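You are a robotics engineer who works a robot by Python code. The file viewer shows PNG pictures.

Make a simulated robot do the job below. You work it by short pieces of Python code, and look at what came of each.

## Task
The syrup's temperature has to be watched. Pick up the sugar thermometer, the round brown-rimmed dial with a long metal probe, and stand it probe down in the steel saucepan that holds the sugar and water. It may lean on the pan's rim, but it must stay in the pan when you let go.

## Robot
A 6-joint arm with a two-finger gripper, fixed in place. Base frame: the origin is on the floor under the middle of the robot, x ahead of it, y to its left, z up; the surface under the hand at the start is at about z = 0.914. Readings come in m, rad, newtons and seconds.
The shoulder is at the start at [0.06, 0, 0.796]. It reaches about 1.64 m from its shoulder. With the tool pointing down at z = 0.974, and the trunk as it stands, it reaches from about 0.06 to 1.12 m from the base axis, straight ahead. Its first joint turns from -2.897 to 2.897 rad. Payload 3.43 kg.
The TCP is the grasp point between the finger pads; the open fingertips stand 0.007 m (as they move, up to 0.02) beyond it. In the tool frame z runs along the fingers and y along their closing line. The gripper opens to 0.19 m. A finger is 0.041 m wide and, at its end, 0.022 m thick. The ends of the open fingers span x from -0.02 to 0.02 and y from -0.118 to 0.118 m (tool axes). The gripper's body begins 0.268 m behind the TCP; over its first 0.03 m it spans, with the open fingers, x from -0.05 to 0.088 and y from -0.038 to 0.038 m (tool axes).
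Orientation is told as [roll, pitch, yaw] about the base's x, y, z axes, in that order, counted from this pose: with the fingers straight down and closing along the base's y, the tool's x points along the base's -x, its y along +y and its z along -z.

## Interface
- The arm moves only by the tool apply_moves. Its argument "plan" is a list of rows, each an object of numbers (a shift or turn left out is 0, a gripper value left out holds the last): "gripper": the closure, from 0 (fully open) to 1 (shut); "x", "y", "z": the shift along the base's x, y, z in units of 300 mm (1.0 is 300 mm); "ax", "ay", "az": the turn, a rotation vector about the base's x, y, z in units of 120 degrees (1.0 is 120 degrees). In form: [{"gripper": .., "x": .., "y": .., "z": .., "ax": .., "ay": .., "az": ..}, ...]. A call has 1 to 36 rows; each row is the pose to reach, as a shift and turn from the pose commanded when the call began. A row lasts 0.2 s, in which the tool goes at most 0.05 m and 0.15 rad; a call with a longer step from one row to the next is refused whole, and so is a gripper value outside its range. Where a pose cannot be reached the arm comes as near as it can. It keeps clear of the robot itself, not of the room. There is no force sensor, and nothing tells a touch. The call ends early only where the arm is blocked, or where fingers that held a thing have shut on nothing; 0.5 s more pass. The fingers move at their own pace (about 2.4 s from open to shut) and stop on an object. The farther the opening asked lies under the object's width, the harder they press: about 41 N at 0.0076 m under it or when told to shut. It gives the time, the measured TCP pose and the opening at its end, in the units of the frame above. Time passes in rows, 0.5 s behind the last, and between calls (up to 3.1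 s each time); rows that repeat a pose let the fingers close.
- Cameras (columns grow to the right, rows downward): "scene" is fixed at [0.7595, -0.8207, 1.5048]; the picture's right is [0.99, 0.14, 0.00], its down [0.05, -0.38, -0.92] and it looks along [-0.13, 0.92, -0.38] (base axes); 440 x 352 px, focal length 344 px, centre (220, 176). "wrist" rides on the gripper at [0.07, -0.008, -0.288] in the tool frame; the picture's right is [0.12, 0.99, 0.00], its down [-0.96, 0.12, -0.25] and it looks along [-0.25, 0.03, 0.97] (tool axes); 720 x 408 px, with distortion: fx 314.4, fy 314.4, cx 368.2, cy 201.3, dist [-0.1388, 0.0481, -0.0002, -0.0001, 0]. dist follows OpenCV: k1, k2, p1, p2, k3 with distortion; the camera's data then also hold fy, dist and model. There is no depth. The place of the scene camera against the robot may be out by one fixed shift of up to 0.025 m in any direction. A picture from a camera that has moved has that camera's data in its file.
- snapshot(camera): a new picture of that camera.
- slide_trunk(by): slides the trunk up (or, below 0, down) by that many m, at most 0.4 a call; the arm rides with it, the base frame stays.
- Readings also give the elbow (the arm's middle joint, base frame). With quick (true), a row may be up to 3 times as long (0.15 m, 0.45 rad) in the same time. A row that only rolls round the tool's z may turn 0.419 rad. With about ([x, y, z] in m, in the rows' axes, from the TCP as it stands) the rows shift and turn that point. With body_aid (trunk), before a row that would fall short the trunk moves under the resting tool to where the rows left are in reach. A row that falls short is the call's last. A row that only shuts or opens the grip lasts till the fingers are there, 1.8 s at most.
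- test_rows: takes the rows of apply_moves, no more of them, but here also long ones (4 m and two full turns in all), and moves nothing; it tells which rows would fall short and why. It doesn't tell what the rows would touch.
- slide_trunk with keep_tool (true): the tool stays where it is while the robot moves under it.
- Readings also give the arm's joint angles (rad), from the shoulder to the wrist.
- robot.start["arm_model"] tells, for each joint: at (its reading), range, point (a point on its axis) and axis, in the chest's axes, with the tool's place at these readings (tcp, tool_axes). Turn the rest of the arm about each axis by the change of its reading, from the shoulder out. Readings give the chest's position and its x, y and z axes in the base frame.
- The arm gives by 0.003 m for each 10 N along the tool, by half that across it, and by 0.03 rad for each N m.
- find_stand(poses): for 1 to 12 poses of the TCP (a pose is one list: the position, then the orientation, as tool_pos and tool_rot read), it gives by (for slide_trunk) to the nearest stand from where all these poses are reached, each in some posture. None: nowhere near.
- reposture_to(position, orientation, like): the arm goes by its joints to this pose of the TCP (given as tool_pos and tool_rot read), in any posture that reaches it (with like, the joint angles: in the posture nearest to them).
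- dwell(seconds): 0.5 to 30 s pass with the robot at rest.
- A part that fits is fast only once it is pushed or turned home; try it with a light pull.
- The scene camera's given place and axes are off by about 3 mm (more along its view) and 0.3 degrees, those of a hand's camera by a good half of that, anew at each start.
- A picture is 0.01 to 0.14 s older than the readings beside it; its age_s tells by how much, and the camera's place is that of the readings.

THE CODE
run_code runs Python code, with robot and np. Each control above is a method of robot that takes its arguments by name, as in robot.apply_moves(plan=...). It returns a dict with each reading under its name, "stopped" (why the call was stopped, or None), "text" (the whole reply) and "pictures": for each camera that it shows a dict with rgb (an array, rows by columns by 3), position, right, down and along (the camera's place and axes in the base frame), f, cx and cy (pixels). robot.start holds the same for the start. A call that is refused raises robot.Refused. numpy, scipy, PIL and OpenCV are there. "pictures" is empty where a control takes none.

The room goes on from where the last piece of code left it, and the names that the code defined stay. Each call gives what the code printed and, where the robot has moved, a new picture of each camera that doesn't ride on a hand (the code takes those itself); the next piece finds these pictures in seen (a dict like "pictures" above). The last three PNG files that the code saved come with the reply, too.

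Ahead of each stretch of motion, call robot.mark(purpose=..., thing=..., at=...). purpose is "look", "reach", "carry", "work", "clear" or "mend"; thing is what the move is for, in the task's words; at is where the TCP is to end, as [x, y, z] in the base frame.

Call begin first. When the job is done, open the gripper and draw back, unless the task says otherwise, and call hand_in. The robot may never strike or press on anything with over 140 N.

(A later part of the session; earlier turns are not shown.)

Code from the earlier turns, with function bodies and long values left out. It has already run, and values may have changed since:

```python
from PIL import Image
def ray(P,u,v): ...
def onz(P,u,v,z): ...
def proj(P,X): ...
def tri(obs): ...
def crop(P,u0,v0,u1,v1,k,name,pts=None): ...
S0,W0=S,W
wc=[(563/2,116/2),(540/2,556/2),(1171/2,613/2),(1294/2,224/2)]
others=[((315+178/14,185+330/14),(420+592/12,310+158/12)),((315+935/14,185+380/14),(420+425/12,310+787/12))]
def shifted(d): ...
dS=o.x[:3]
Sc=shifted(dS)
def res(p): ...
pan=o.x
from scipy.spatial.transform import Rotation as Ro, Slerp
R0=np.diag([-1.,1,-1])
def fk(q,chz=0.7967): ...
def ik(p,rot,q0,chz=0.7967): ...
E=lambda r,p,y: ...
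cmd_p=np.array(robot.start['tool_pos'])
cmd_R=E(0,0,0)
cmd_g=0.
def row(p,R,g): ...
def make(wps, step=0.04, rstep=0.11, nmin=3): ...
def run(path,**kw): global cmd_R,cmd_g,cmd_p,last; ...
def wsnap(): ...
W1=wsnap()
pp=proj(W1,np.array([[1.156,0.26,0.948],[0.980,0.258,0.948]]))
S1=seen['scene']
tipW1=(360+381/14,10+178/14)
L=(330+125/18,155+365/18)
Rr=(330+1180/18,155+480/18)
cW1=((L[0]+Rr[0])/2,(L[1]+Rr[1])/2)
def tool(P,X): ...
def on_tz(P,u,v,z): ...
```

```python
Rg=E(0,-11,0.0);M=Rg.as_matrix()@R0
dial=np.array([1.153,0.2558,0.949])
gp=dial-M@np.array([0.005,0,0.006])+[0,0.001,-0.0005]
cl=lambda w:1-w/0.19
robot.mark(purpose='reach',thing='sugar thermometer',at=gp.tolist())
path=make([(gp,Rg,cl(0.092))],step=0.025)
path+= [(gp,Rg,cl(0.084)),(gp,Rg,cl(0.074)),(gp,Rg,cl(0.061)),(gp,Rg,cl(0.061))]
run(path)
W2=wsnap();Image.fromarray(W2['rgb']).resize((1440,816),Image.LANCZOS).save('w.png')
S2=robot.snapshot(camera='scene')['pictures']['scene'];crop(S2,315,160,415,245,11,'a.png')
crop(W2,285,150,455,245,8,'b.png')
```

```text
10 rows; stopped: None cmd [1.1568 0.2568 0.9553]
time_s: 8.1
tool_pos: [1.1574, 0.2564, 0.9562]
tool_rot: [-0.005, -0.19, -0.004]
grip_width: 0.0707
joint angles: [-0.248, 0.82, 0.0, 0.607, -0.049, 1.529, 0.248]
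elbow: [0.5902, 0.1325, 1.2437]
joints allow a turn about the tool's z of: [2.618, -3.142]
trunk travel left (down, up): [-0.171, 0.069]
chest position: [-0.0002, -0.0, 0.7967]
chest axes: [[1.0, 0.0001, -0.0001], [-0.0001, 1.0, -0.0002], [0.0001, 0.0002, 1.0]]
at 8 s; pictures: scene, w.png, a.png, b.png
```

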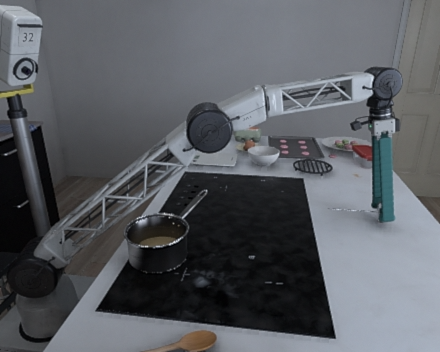

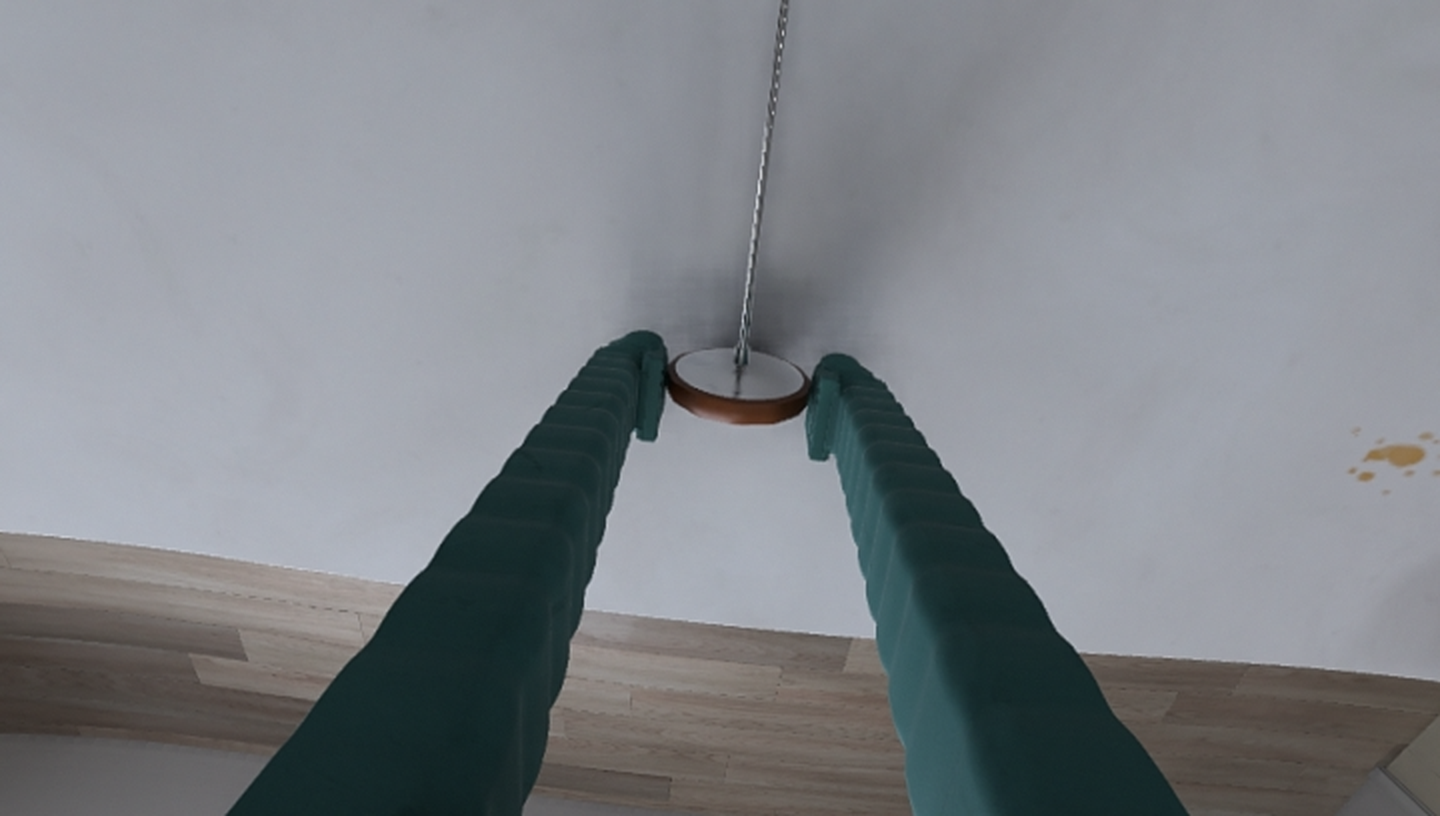

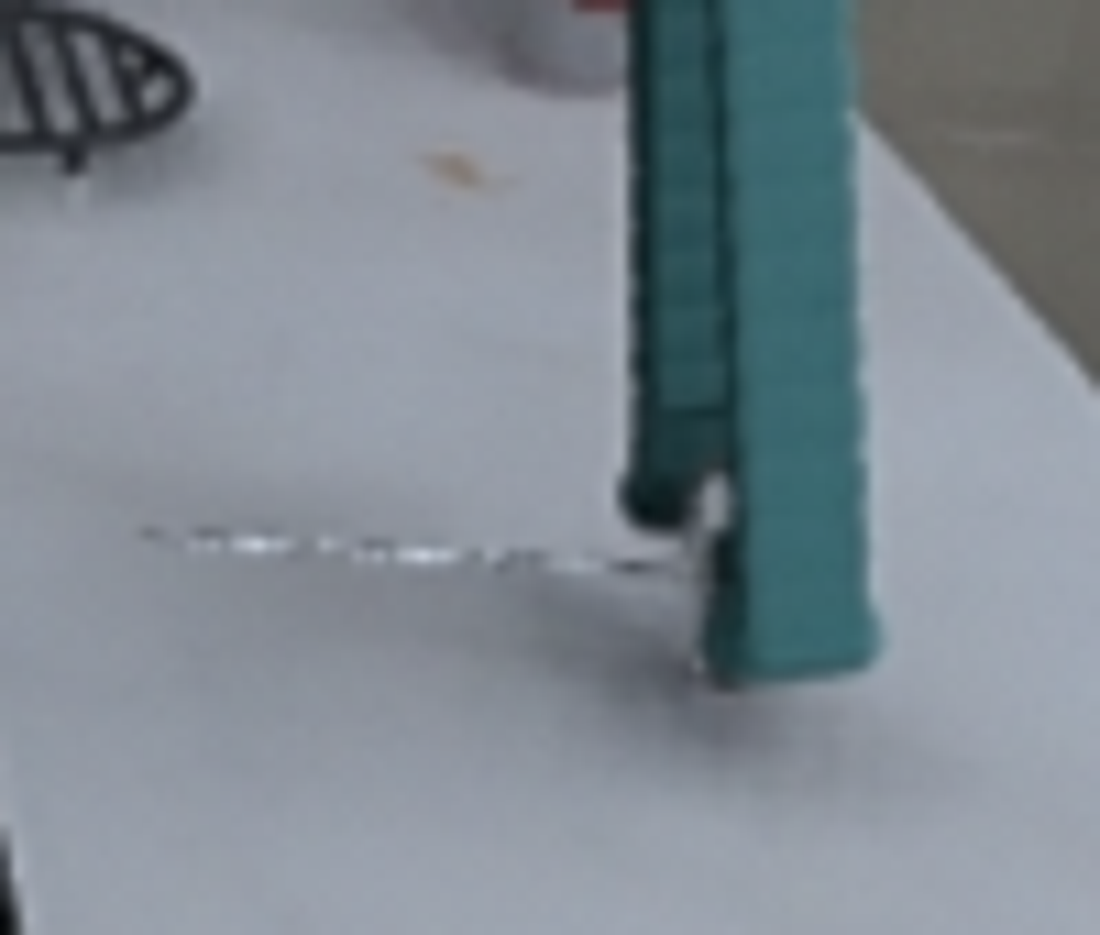

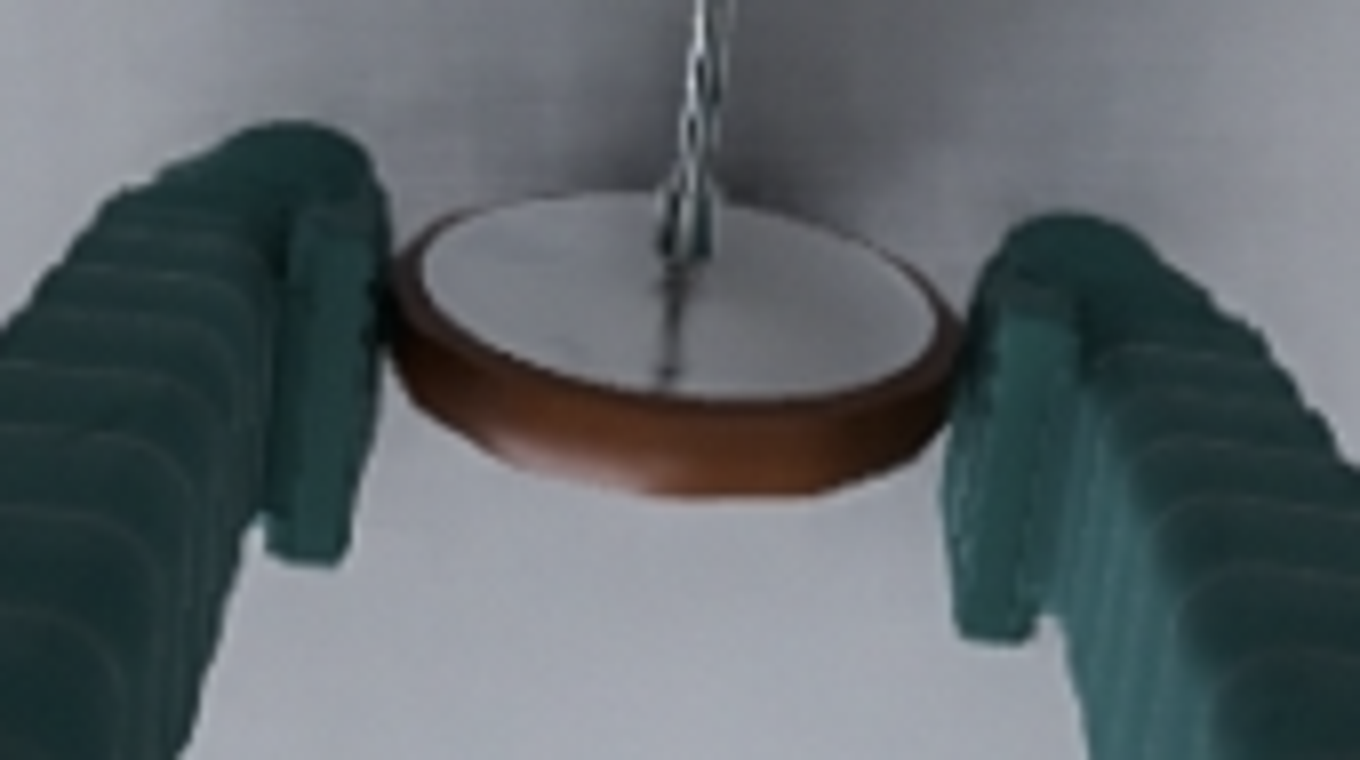

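```python
tipT=tool(W2,[0.981,0.2555,0.949]);dialT=tool(W2,[1.153,0.2562,0.949])
print(tipT,dialT,on_tz(W2,285+675/8,150+325/8,0.006),proj(W2,np.array([[0.981,0.2555,0.949],[1.0,0.2555,0.949],[1.1478,0.2562,0.949]])))
print('probe at top of picture',onz(W2,785/2,0,0.949),onz(W2,285+682/8,150+280/8,0.949))
def Mt(R): return R.as_matrix()@R0
def at_tip(t,R): return np.array(t)-Mt(R)@tipT
yaw=-55;u=np.array([np.cos(np.radians(yaw)),np.sin(np.radians(yaw)),0])
Rp=E(0,-55,yaw);pc=np.array([pan[0],pan[1],0])
prep=at_tip(pc-0.05*u+[0,0,1.03],Rp)
wps=[(cmd_p+[-0.025,0,0.07],E(0,-13,0),cmd_g),
     (np.array([0.9,0.13,1.17]),E(0,-32,-22),cmd_g),
     (prep+[0.06,0.03,0.04],E(0,-52,-50),cmd_g),
     (prep,Rp,cmd_g)]
path=make(wps,step=0.04)
q=last['joint angles']
for p,R,g_ in path:
    q,e=ik(p,R,q);print(p.round(3),(p+Mt(R)@tipT).round(3),q.round(2))
print(robot.test_rows(plan=[row(*x) for x in path])['text'])
```

```text
[ 0.17458041 -0.00173679 -0.02623498] [ 0.00567978 -0.0001864   0.00624062] [ 0.0064455  -0.00183624  0.006     ] [[396.29187236 -11.04872151]
 [392.93801113  15.10441761]
 [371.64492198 186.56255513]]
probe at top of picture [0.98914489 0.25367797 0.949     ] [1.14636582 0.25470701 0.949     ]
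[1.155 0.257 0.962] [0.979 0.255 0.954] [-0.25  0.81  0.    0.61 -0.05  1.53  0.25]
[1.15  0.257 0.982] [0.973 0.255 0.972] [-0.25  0.8   0.    0.6  -0.05  1.55  0.25]
[1.139 0.257 1.012] [0.963 0.255 1.   ] [-0.25  0.78  0.    0.59 -0.05  1.56  0.25]
[1.122 0.256 1.039] [0.946 0.255 1.023] [-0.26  0.72  0.    0.66 -0.06  1.53  0.26]
[1.1   0.249 1.064] [0.925 0.252 1.042] [-0.26  0.65  0.    0.76 -0.08  1.47  0.29]
[1.074 0.236 1.087] [0.9   0.246 1.059] [-0.27  0.56  0.    0.88 -0.1   1.4   0.34]
[1.044 0.22  1.109] [0.872 0.238 1.073] [-0.27  0.48  0.    1.   -0.14  1.33  0.4 ]
[1.012 0.2   1.129] [0.843 0.229 1.084] [-0.28  0.39  0.    1.12 -0.18  1.27  0.48]
[0.979 0.179 1.145] [0.815 0.218 1.093] [-0.29  0.32  0.    1.22 -0.24  1.22  0.57]
[0.946 0.158 1.158] [0.787 0.206 1.098] [-0.3   0.24  0.    1.32 -0.3   1.17  0.67]
[0.913 0.138 1.167] [0.76  0.194 1.1  ] [-0.32  0.18  0.    1.41 -0.36  1.14  0.76]
[0.883 0.12  1.173] [0.735 0.182 1.099] [-0.33  0.13  0.    1.49 -0.42  1.12  0.85]
[0.852 0.1   1.177] [0.71  0.168 1.098] [-0.34  0.07  0.    1.56 -0.49  1.1   0.94]
[0.821 0.078 1.182] [0.685 0.152 1.096] [-0.36  0.02  0.    1.63 -0.55  1.1   1.03]
[0.789 0.056 1.185] [0.66  0.135 1.094] [-0.37 -0.03  0.    1.69 -0.61  1.1   1.11]
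[0.757 0.034 1.189] [0.635 0.117 1.092] [-0.39 -0.08  0.    1.75 -0.67  1.12  1.2 ]
[0.725 0.011 1.192] [0.61  0.098 1.09 ] [-0.4  -0.12  0.    1.81 -0.73  1.14  1.28]
[ 0.693 -0.011  1.194] [0.585 0.079 1.087] [-0.42 -0.16  0.    1.86 -0.78  1.17  1.35]
[ 0.661 -0.033  1.196] [0.561 0.06  1.084] [-0.44 -0.2   0.    1.91 -0.83  1.2   1.42]
[ 0.63  -0.053  1.197] [0.537 0.042 1.081] [-0.46 -0.24  0.    1.96 -0.87  1.25  1.49]
[ 0.599 -0.071  1.198] [0.513 0.025 1.078] [-0.49 -0.27  0.    2.   -0.91  1.29  1.55]
[ 0.57  -0.088  1.193] [0.49 0.01 1.07] [-0.51 -0.3   0.    2.05 -0.94  1.34  1.62]
[ 0.546 -0.1    1.175] [ 4.700e-01 -1.000e-03  1.049e+00] [-0.54 -0.32  0.    2.11 -0.97  1.36  1.69]
[ 0.531 -0.106  1.162] [ 0.459 -0.008  1.034] [-0.55 -0.33  0.    2.15 -0.98  1.38  1.74]
[ 0.526 -0.109  1.158] [ 0.455 -0.01   1.03 ] [-0.56 -0.33  0.    2.16 -0.98  1.38  1.76]
every row is in reach
at 8 s; pictures: scene
```

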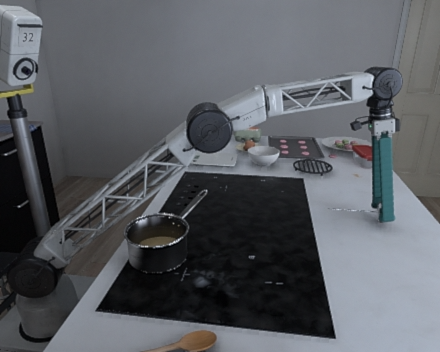

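```python
robot.mark(purpose='carry',thing='sugar thermometer',at=prep.tolist())
run(path)
W3=wsnap();Image.fromarray(W3['rgb']).resize((1440,816),Image.LANCZOS).save('w.png')
S3=robot.snapshot(camera='scene')['pictures']['scene']
Sc3=dict(S3);Sc3['position']=S3['position']+dS
X=np.array([W3['tp']+W3['tR']@t for t in (tipT,dialT)]);print(X,proj(Sc3,X))
crop(S3,110,140,230,285,8,'a.png',proj(Sc3,X)-0.5)
crop(W3,285,150,455,245,8,'b.png')
```

```text
25 rows; stopped: stopped in row 8: the held thing left the tool; the commanded pose is now the measured one cmd [ 0.5265 -0.1087  1.158 ]
time_s: 10.1
tool_pos: [1.0335, 0.2125, 1.1145]
tool_rot: [0.002, -0.376, -0.132]
grip_width: 0.0609
joint angles: [-0.276, 0.442, 0.0, 1.052, -0.152, 1.3, 0.422]
elbow: [0.3919, 0.0926, 1.4159]
joints allow a turn about the tool's z of: [2.443, -3.316]
trunk travel left (down, up): [-0.171, 0.069]
chest position: [0.0, 0.0001, 0.7966]
chest axes: [[1.0, 0.0, -0.0003], [0.0, 1.0, -0.0002], [0.0003, 0.0002, 1.0]]
stopped in row 8: the held thing left the tool; the commanded pose is now the measured one
[[0.8627443  0.23336663 1.07479252]
 [1.03051184 0.2127213  1.10660938]] [[296.02137769 174.89925443]
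 [352.89703555 170.70415042]]
at 10 s; pictures: scene, w.png, a.png, b.png
```

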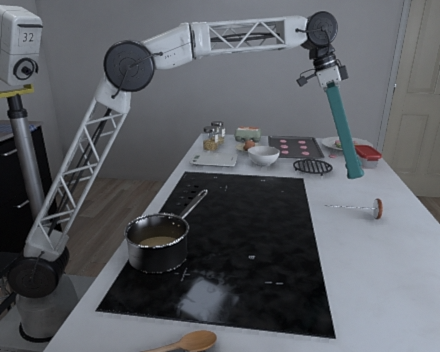

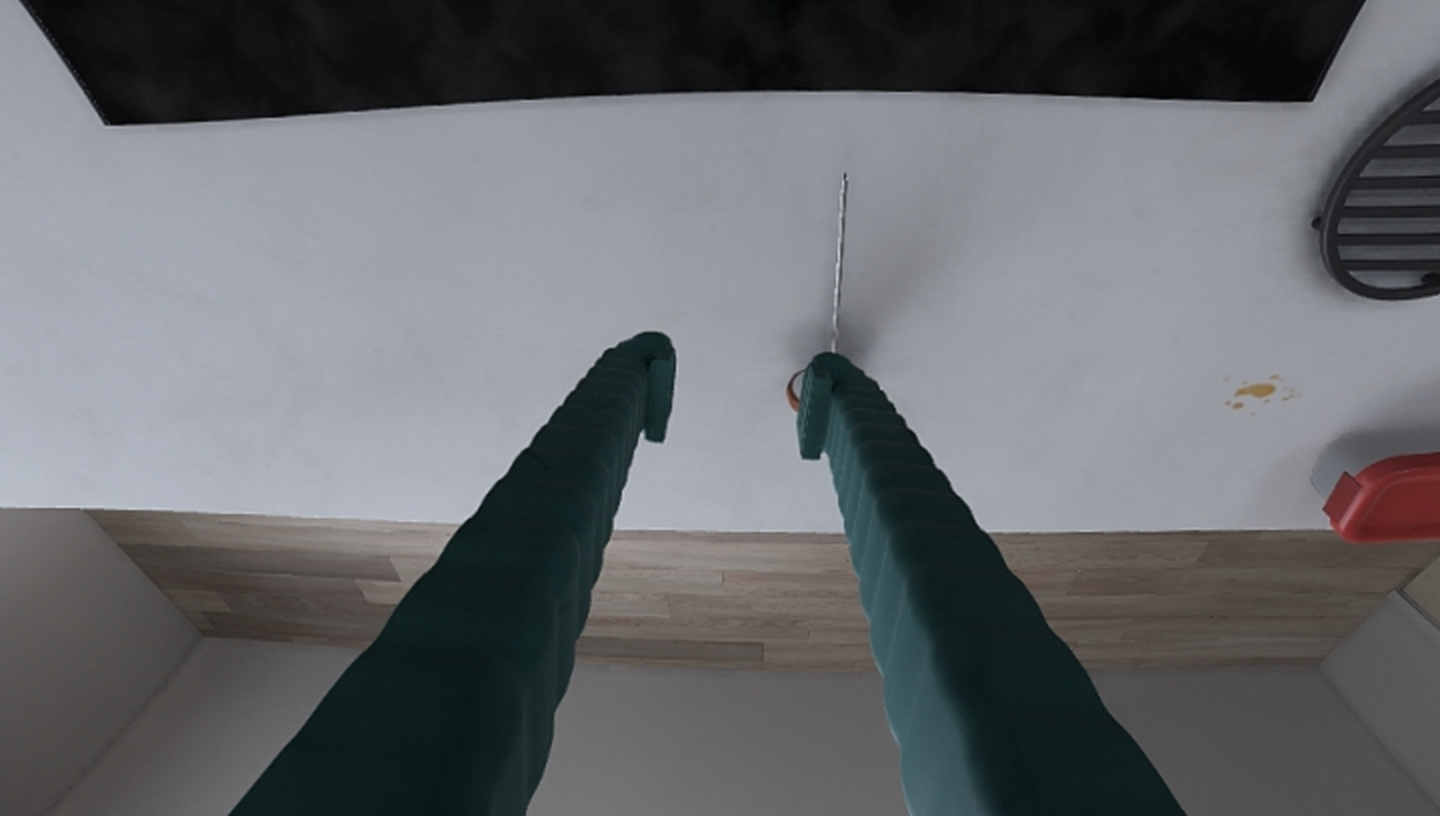

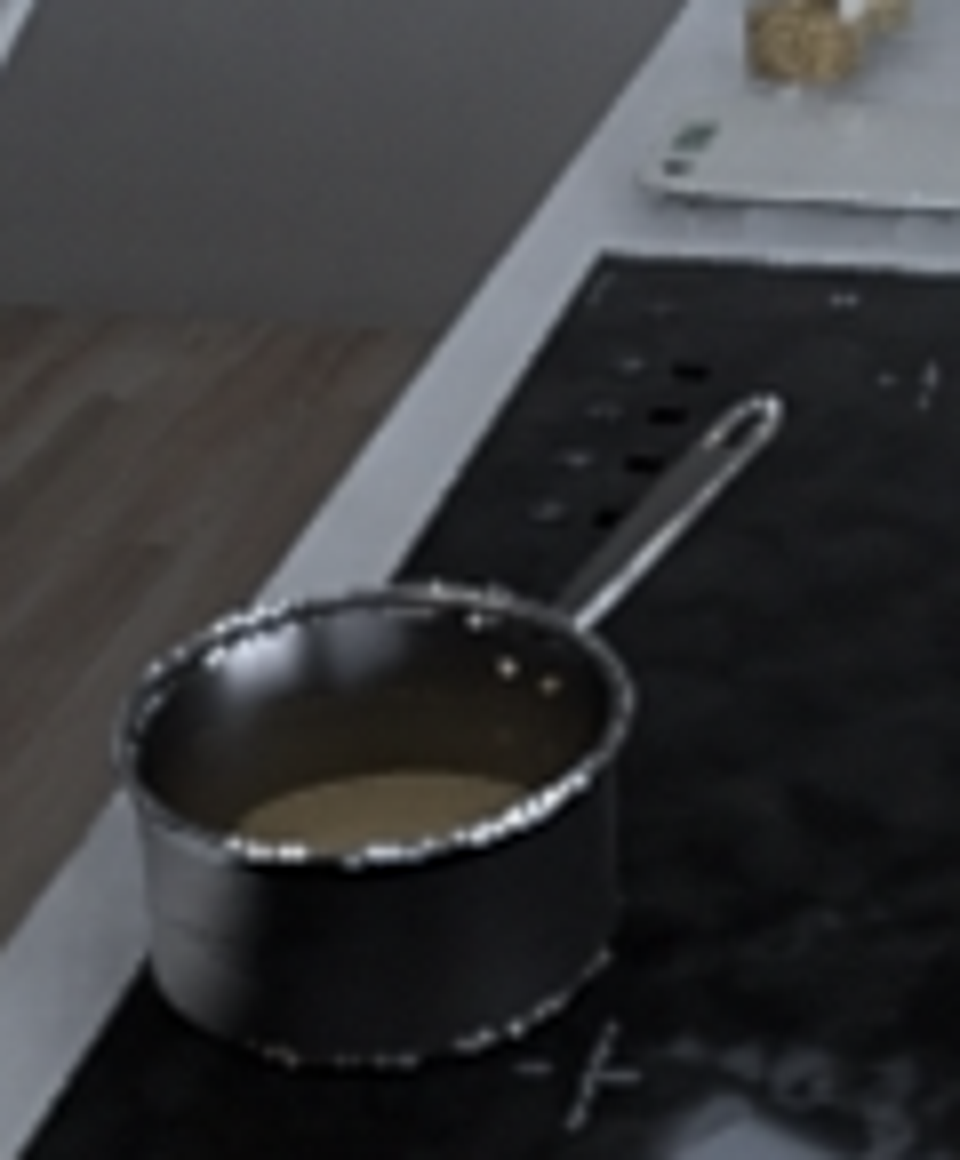

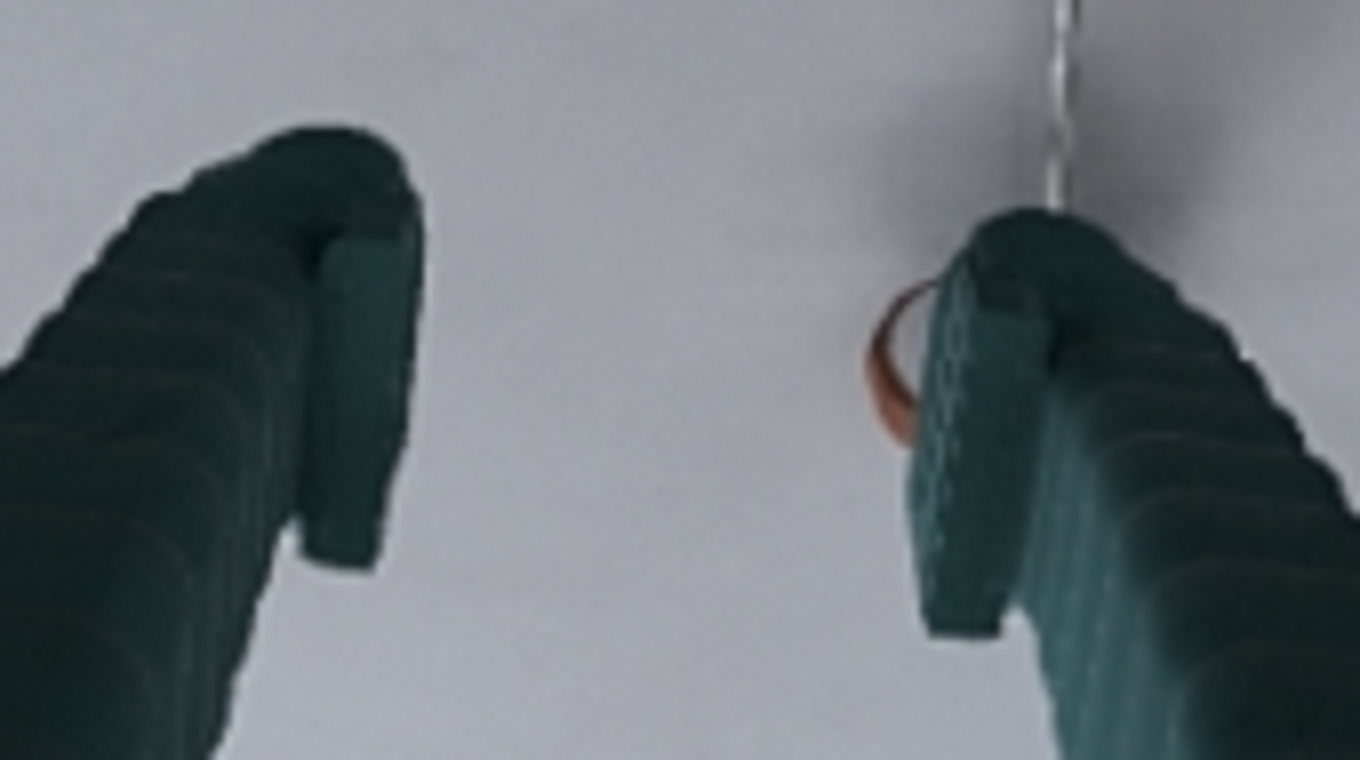

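```python
def sync():
    global cmd_p,cmd_R
    cmd_p=np.array(last['tool_pos']);cmd_R=Ro.from_euler('xyz',last['tool_rot'])
sync()
def ony(P,u,v,y):
    d=ray(P,u,v); return P['position']+d*(y-P['position'][1])/d[1]
print('near tip',[ony(Sc,315+780/11,160+680/11,y).round(4) for y in (0.199,0.21,0.22)])
print('far tip',[ony(Sc,315+660/11,160+530/11,y).round(4) for y in (0.292,0.303)])
print('dial centre',ony(Sc,*others[1][0],0.256))
W4=wsnap();S4=robot.snapshot(camera='scene')['pictures']['scene']
crop(S4,310,150,400,230,13,'a.png')
crop(W4,380,75,460,215,8,'b.png')
crop(S0,155,60,220,130,14,'c.png')
print(np.abs(W4['rgb'][75:215,380:460].astype(int)-W3['rgb'][75:215,380:460]).max())
```

```text
near tip [array([1.1514, 0.199 , 0.9442]), array([1.1557, 0.21  , 0.9382]), array([1.1595, 0.22  , 0.9328])]
far tip [array([1.1428, 0.292 , 0.9437]), array([1.1465, 0.303 , 0.9382])]
dial centre [1.15407654 0.256      0.94851376]
7
at 10 s; pictures: a.png, b.png, c.png
```

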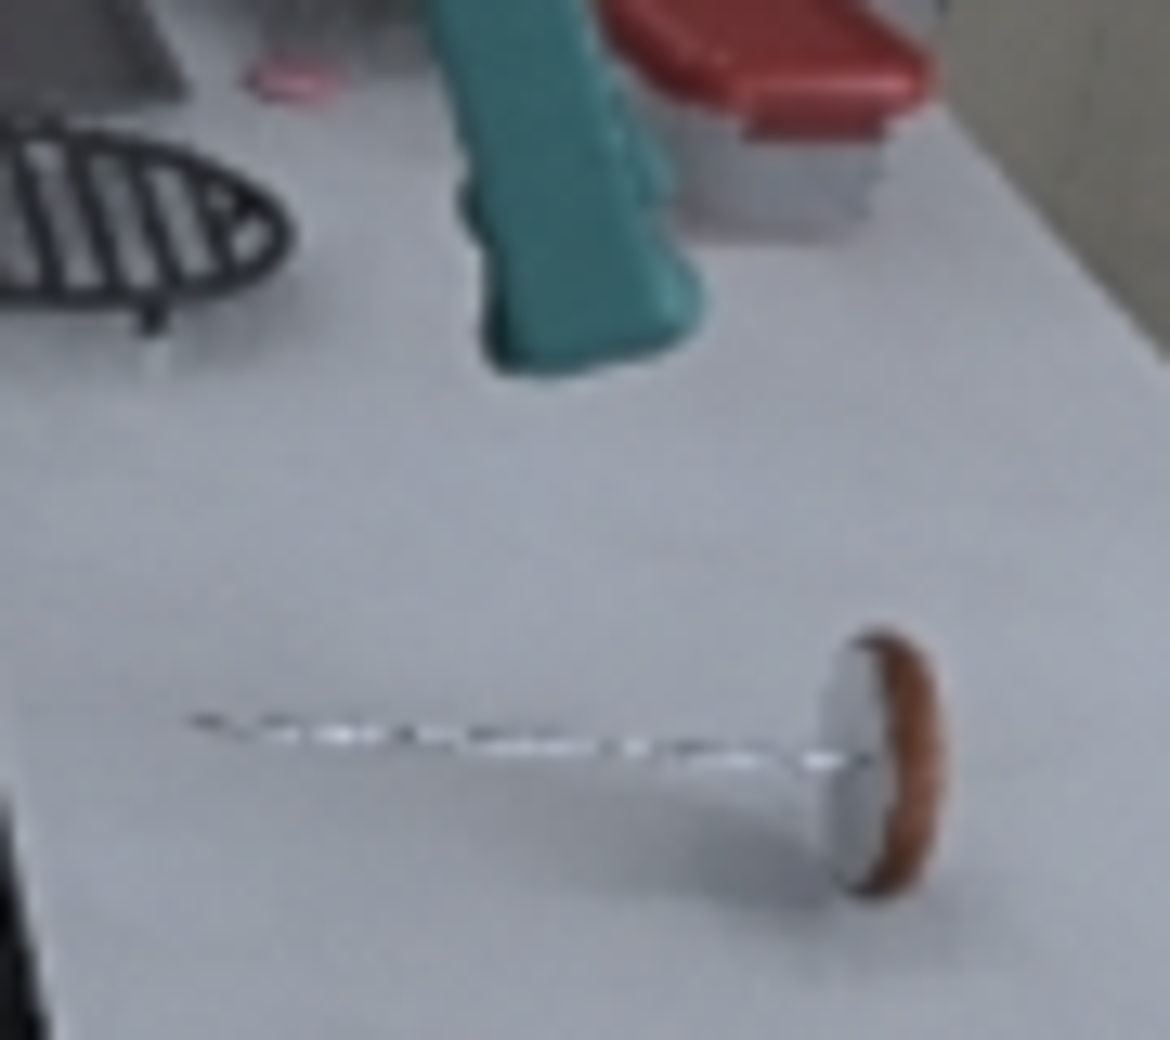

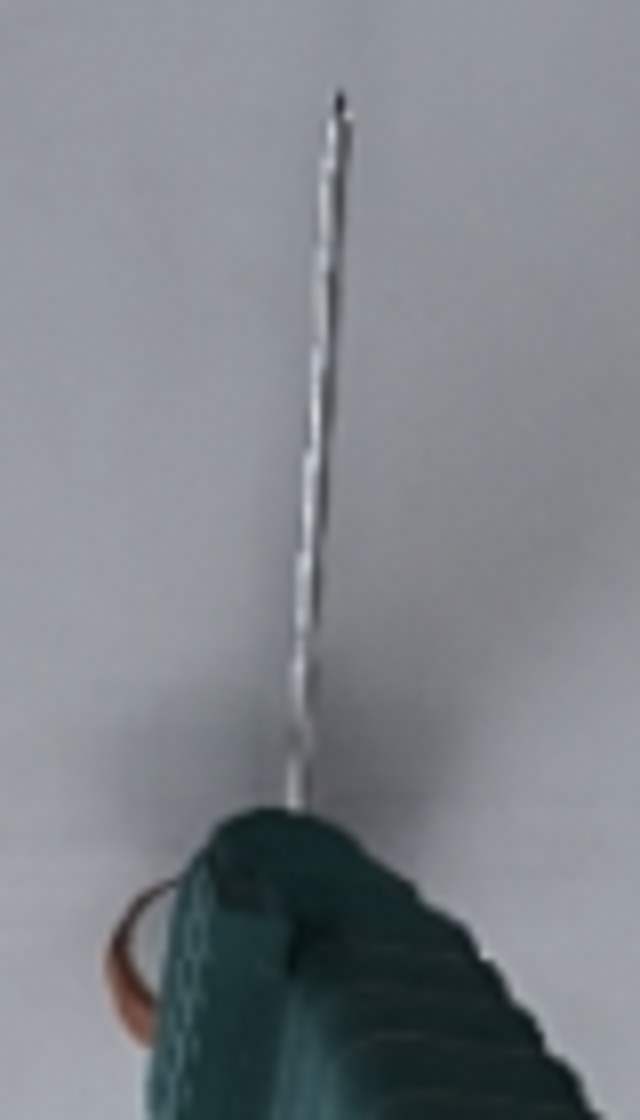

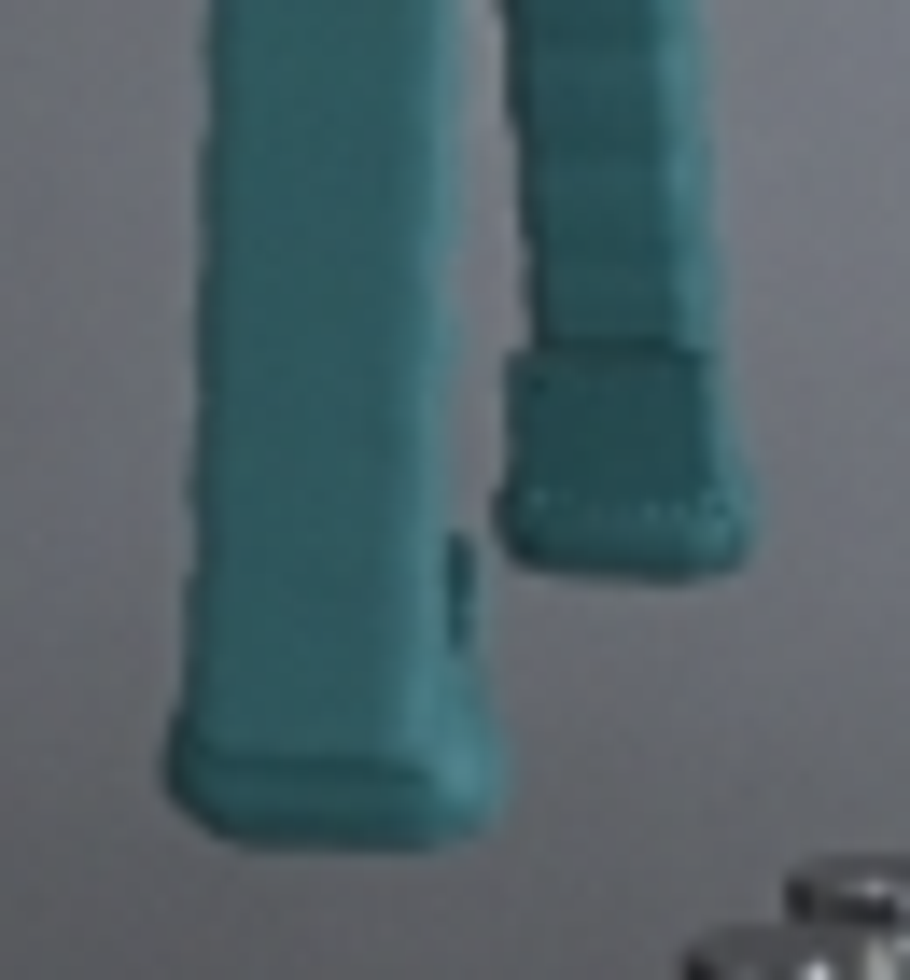

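```python
t4=onz(W4,380+340/8,75+88/8,0.949);m4=onz(W4,380+298/8,75+800/8,0.949);l4=onz(W4,380+104/8,75+972/8,0.949)
ax=(m4-t4)/np.linalg.norm(m4-t4)
print(t4,m4,l4,np.degrees(np.arctan2(ax[1],ax[0])),t4+0.172*ax)
print('tip tri',tri([(W4,380+340/8,75+88/8),(Sc,310+185/13,150+720/13)]))
print('dial scene',onz(Sc,310+888/13,150+762/13,0.9485))
st=np.array([1.16595723,0.6662764,0.91448846])
for P,uv in ((W1,(1278/2,430/2)),(W2,(1402/2,454/2)),(W4,(1261/2,390/2))): print(onz(P,*uv,0.914))
print(onz(W4,105/2,125/2,0.918),onz(W4,1312/2,101/2,0.918),onz(W1,1362/2,56/2,0.918))
print(tri([(W4,105/2,125/2),(W0,*wc[1])]),tri([(W4,1312/2,101/2),(W0,*wc[2])]))
```

```text
[0.97401776 0.27590709 0.949     ] [1.10692316 0.27730262 0.949     ] [1.14661952 0.24177951 0.949     ] 0.6015969906520096 [1.14600828 0.27771303 0.949     ]
tip tri (array([0.97216361, 0.27572147, 0.95078846]), [array([ 0.1, -1.1]), array([ 0.4, -0.1])])
dial scene [1.14969397 0.28058889 0.9485    ]
[1.16581946 0.66681589 0.914     ]
[1.16282982 0.66547873 0.914     ]
[1.16370669 0.66804536 0.914     ]
[ 0.93030639 -0.26052145  0.918     ] [0.9282559  0.58923571 0.918     ] [0.93074529 0.58954177 0.918     ]
(array([ 0.93022122, -0.26403348,  0.9141019 ]), [array([ 0.2, -0.5]), array([-0.2,  0.3])]) (array([0.92941945, 0.60051913, 0.90864994]), [array([ 2.8, -0.2]), array([-1.1, -0.2])])
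at 10 s; pictures: none, as the robot has not moved
```

```python
def run(path,**kw):
    global cmd_p,cmd_R,cmd_g,last
    last=robot.apply_moves(plan=[row(*x) for x in path],**kw)
    cmd_p,cmd_R,cmd_g=np.array(path[-1][0]),path[-1][1],path[-1][2]
    if last['stopped']: sync()
    print(len(path),'rows; stopped:',last['stopped'],'cmd',cmd_p.round(4));print(last['text']);return last
Rg=E(0,-9,0.6);M=Mt(Rg)
dial=np.array([1.1462,0.278,0.949])
gp=dial-M@np.array([0.004,0,-0.006])+[0,0.0007,0]
path=make([(gp-M[:,2]*0.085+[-0.004,-0.002,0],Rg,cl(0.108)),(gp-M[:,2]*0.045,Rg,cl(0.104)),(gp,Rg,cl(0.092))],step=0.028)
for p,R,g_ in path: print(p.round(3),round(0.19*(1-g_),3))
t=robot.test_rows(plan=[row(*x) for x in path])['text'];print(t)
assert 'every row' in t
robot.mark(purpose='mend',thing='sugar thermometer',at=gp.tolist())
run(path)
W5=wsnap();Image.fromarray(W5['rgb']).resize((1440,816),Image.LANCZOS).save('w.png')
S5=robot.snapshot(camera='scene')['pictures']['scene'];crop(S5,315,160,415,245,11,'a.png')
crop(W5,285,150,455,245,8,'b.png')
```

```text
[1.038 0.216 1.113] 0.064
[1.05  0.225 1.109] 0.071
[1.07  0.238 1.099] 0.083
[1.09  0.252 1.085] 0.093
[1.107 0.264 1.069] 0.101
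[1.121 0.272 1.051] 0.106
[1.132 0.276 1.031] 0.108
[1.14  0.278 1.008] 0.107
[1.145 0.279 0.982] 0.103
[1.149 0.279 0.961] 0.098
[1.151 0.279 0.948] 0.094
[1.151 0.279 0.944] 0.092
would fall short: row 7 (row 7: the arm is stretched; short by 0.011 m and 0.0 rad; another posture of the arm reaches the last pose; with body_aid the robot looks for a place from which the rows are in reach)
Traceback (most recent call last):
  File "code15", line 14, in <module>
    assert 'every row' in t
           ^^^^^^^^^^^^^^^^
AssertionError
at 10 s; pictures: scene
```

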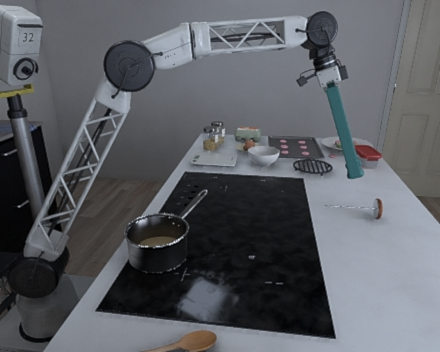

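```python
Rg=E(0,-11,0.6);M=Mt(Rg)
gp=dial-M@np.array([0.004,0,-0.006])+[0,0.0007,-0.0005]
path=make([(gp-M[:,2]*0.095+[-0.006,-0.002,0],E(0,-13,0),cl(0.108)),(gp-M[:,2]*0.045,Rg,cl(0.104)),(gp,Rg,cl(0.092))],step=0.028)
t=robot.test_rows(plan=[row(*x) for x in path])['text'];print(t)
assert 'every row' in t
robot.mark(purpose='mend',thing='sugar thermometer',at=gp.tolist())
run(path)
W5=wsnap();Image.fromarray(W5['rgb']).resize((1440,816),Image.LANCZOS).save('w.png')
S5=robot.snapshot(camera='scene')['pictures']['scene'];crop(S5,315,160,415,245,11,'a.png')
crop(W5,285,150,455,245,8,'b.png')
```

```text
every row is in reach
12 rows; stopped: None cmd [1.1513 0.2788 0.9434]
time_s: 12.8
tool_pos: [1.151, 0.278, 0.9434]
tool_rot: [-0.003, -0.191, 0.011]
grip_width: 0.0931
joint angles: [-0.269, 0.808, 0.0, 0.658, -0.052, 1.491, 0.258]
elbow: [0.583, 0.1468, 1.2515]
joints allow a turn about the tool's z of: [2.618, -3.142]
trunk travel left (down, up): [-0.171, 0.069]
chest position: [-0.0001, 0.0001, 0.7967]
chest axes: [[1.0, 0.0, -0.0002], [0.0, 1.0, -0.0002], [0.0002, 0.0002, 1.0]]
at 13 s; pictures: scene, w.png, a.png, b.png
```

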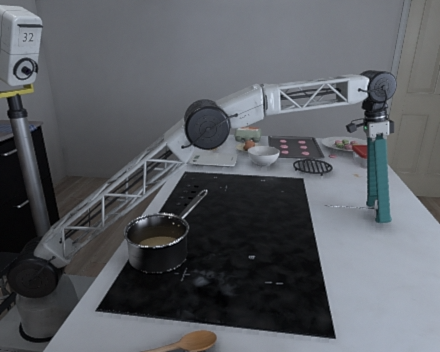

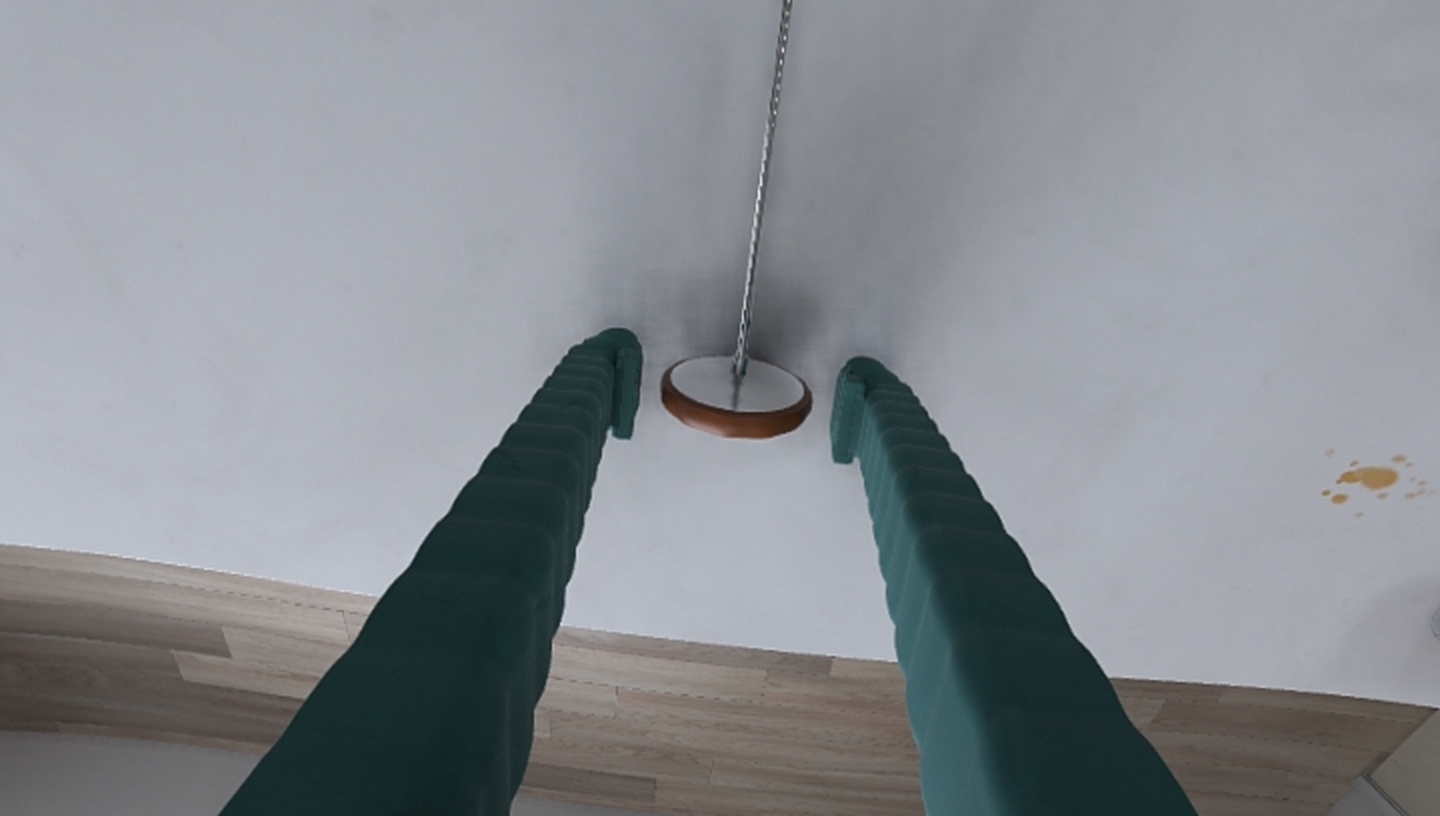

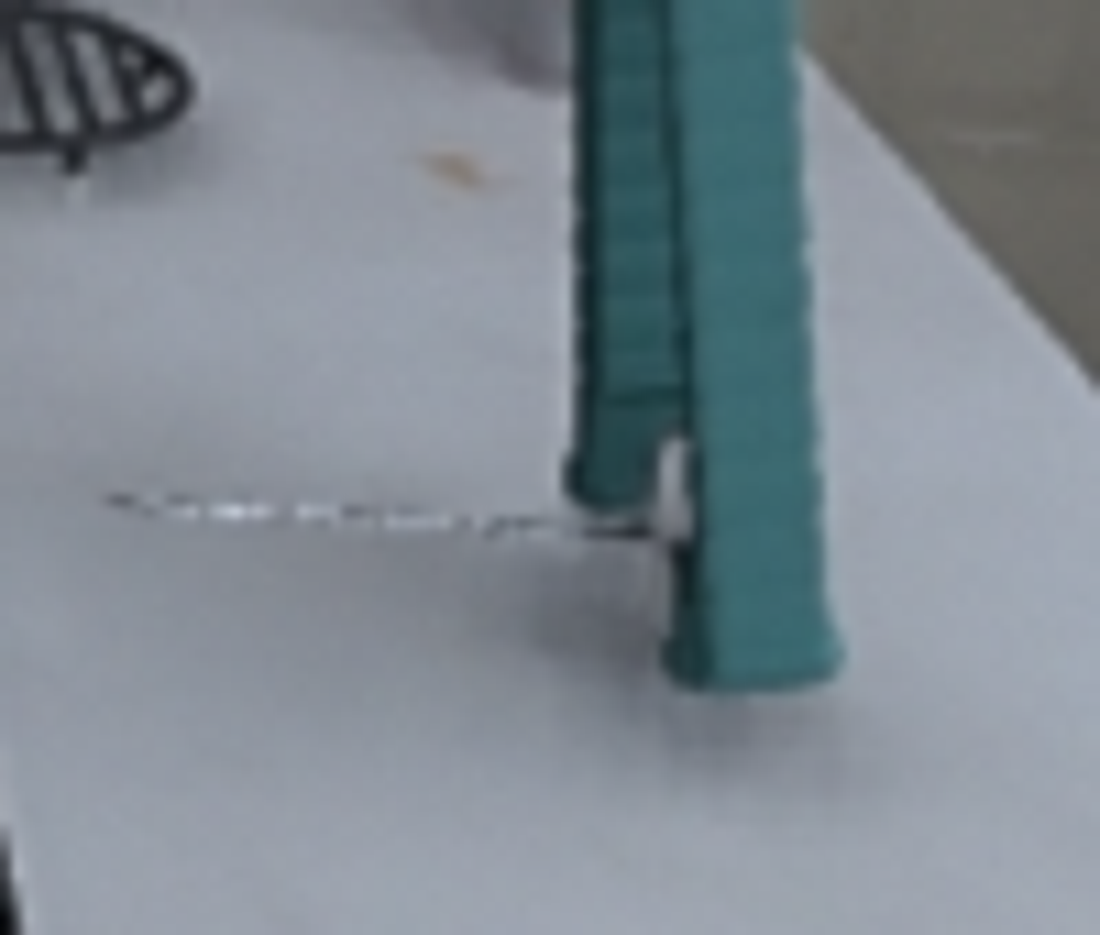

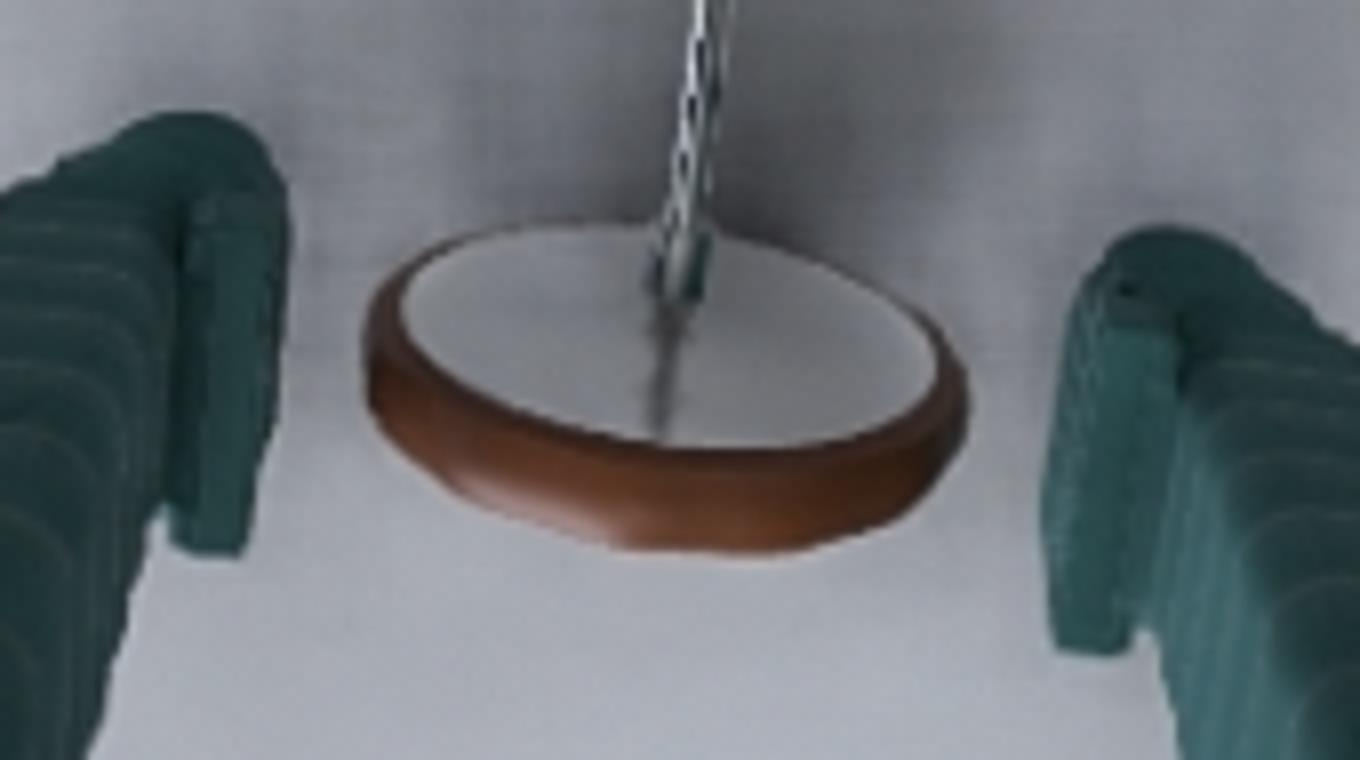

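```python
run([(gp,Rg,cl(0.076)),(gp,Rg,cl(0.060)),(gp,Rg,cl(0.060))])
W6=wsnap();crop(W6,285,150,455,245,8,'a.png')
lift=gp+[-0.008,0,0.03]
robot.mark(purpose='carry',thing='sugar thermometer',at=lift.tolist())
run(make([(lift,Rg,cmd_g)],step=0.015))
W7=wsnap();crop(W7,285,150,455,245,8,'b.png')
S7=robot.snapshot(camera='scene')['pictures']['scene'];crop(S7,310,160,410,245,11,'c.png')
```

```text
3 rows; stopped: None cmd [1.1513 0.2788 0.9434]
time_s: 15.1
tool_pos: [1.1507, 0.2786, 0.9449]
tool_rot: [-0.005, -0.191, 0.011]
grip_width: 0.0693
joint angles: [-0.271, 0.81, 0.0, 0.651, -0.052, 1.496, 0.258]
elbow: [0.5838, 0.1431, 1.2482]
joints allow a turn about the tool's z of: [2.618, -3.142]
trunk travel left (down, up): [-0.171, 0.069]
chest position: [-0.0002, -0.0, 0.7967]
chest axes: [[1.0, 0.0, -0.0001], [0.0, 1.0, -0.0002], [0.0001, 0.0002, 1.0]]
4 rows; stopped: None cmd [1.1433 0.2788 0.9734]
time_s: 16.3
tool_pos: [1.1434, 0.2789, 0.9738]
tool_rot: [-0.003, -0.191, 0.011]
grip_width: 0.0693
joint angles: [-0.272, 0.808, 0.0, 0.599, -0.052, 1.55, 0.258]
elbow: [0.5835, 0.1468, 1.2508]
joints allow a turn about the tool's z of: [2.618, -3.142]
trunk travel left (down, up): [-0.171, 0.069]
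chest position: [-0.0001, 0.0001, 0.7967]
chest axes: [[1.0, 0.0, -0.0002], [0.0, 1.0, -0.0002], [0.0002, 0.0002, 1.0]]
at 16 s; pictures: scene, a.png, b.png, c.png
```

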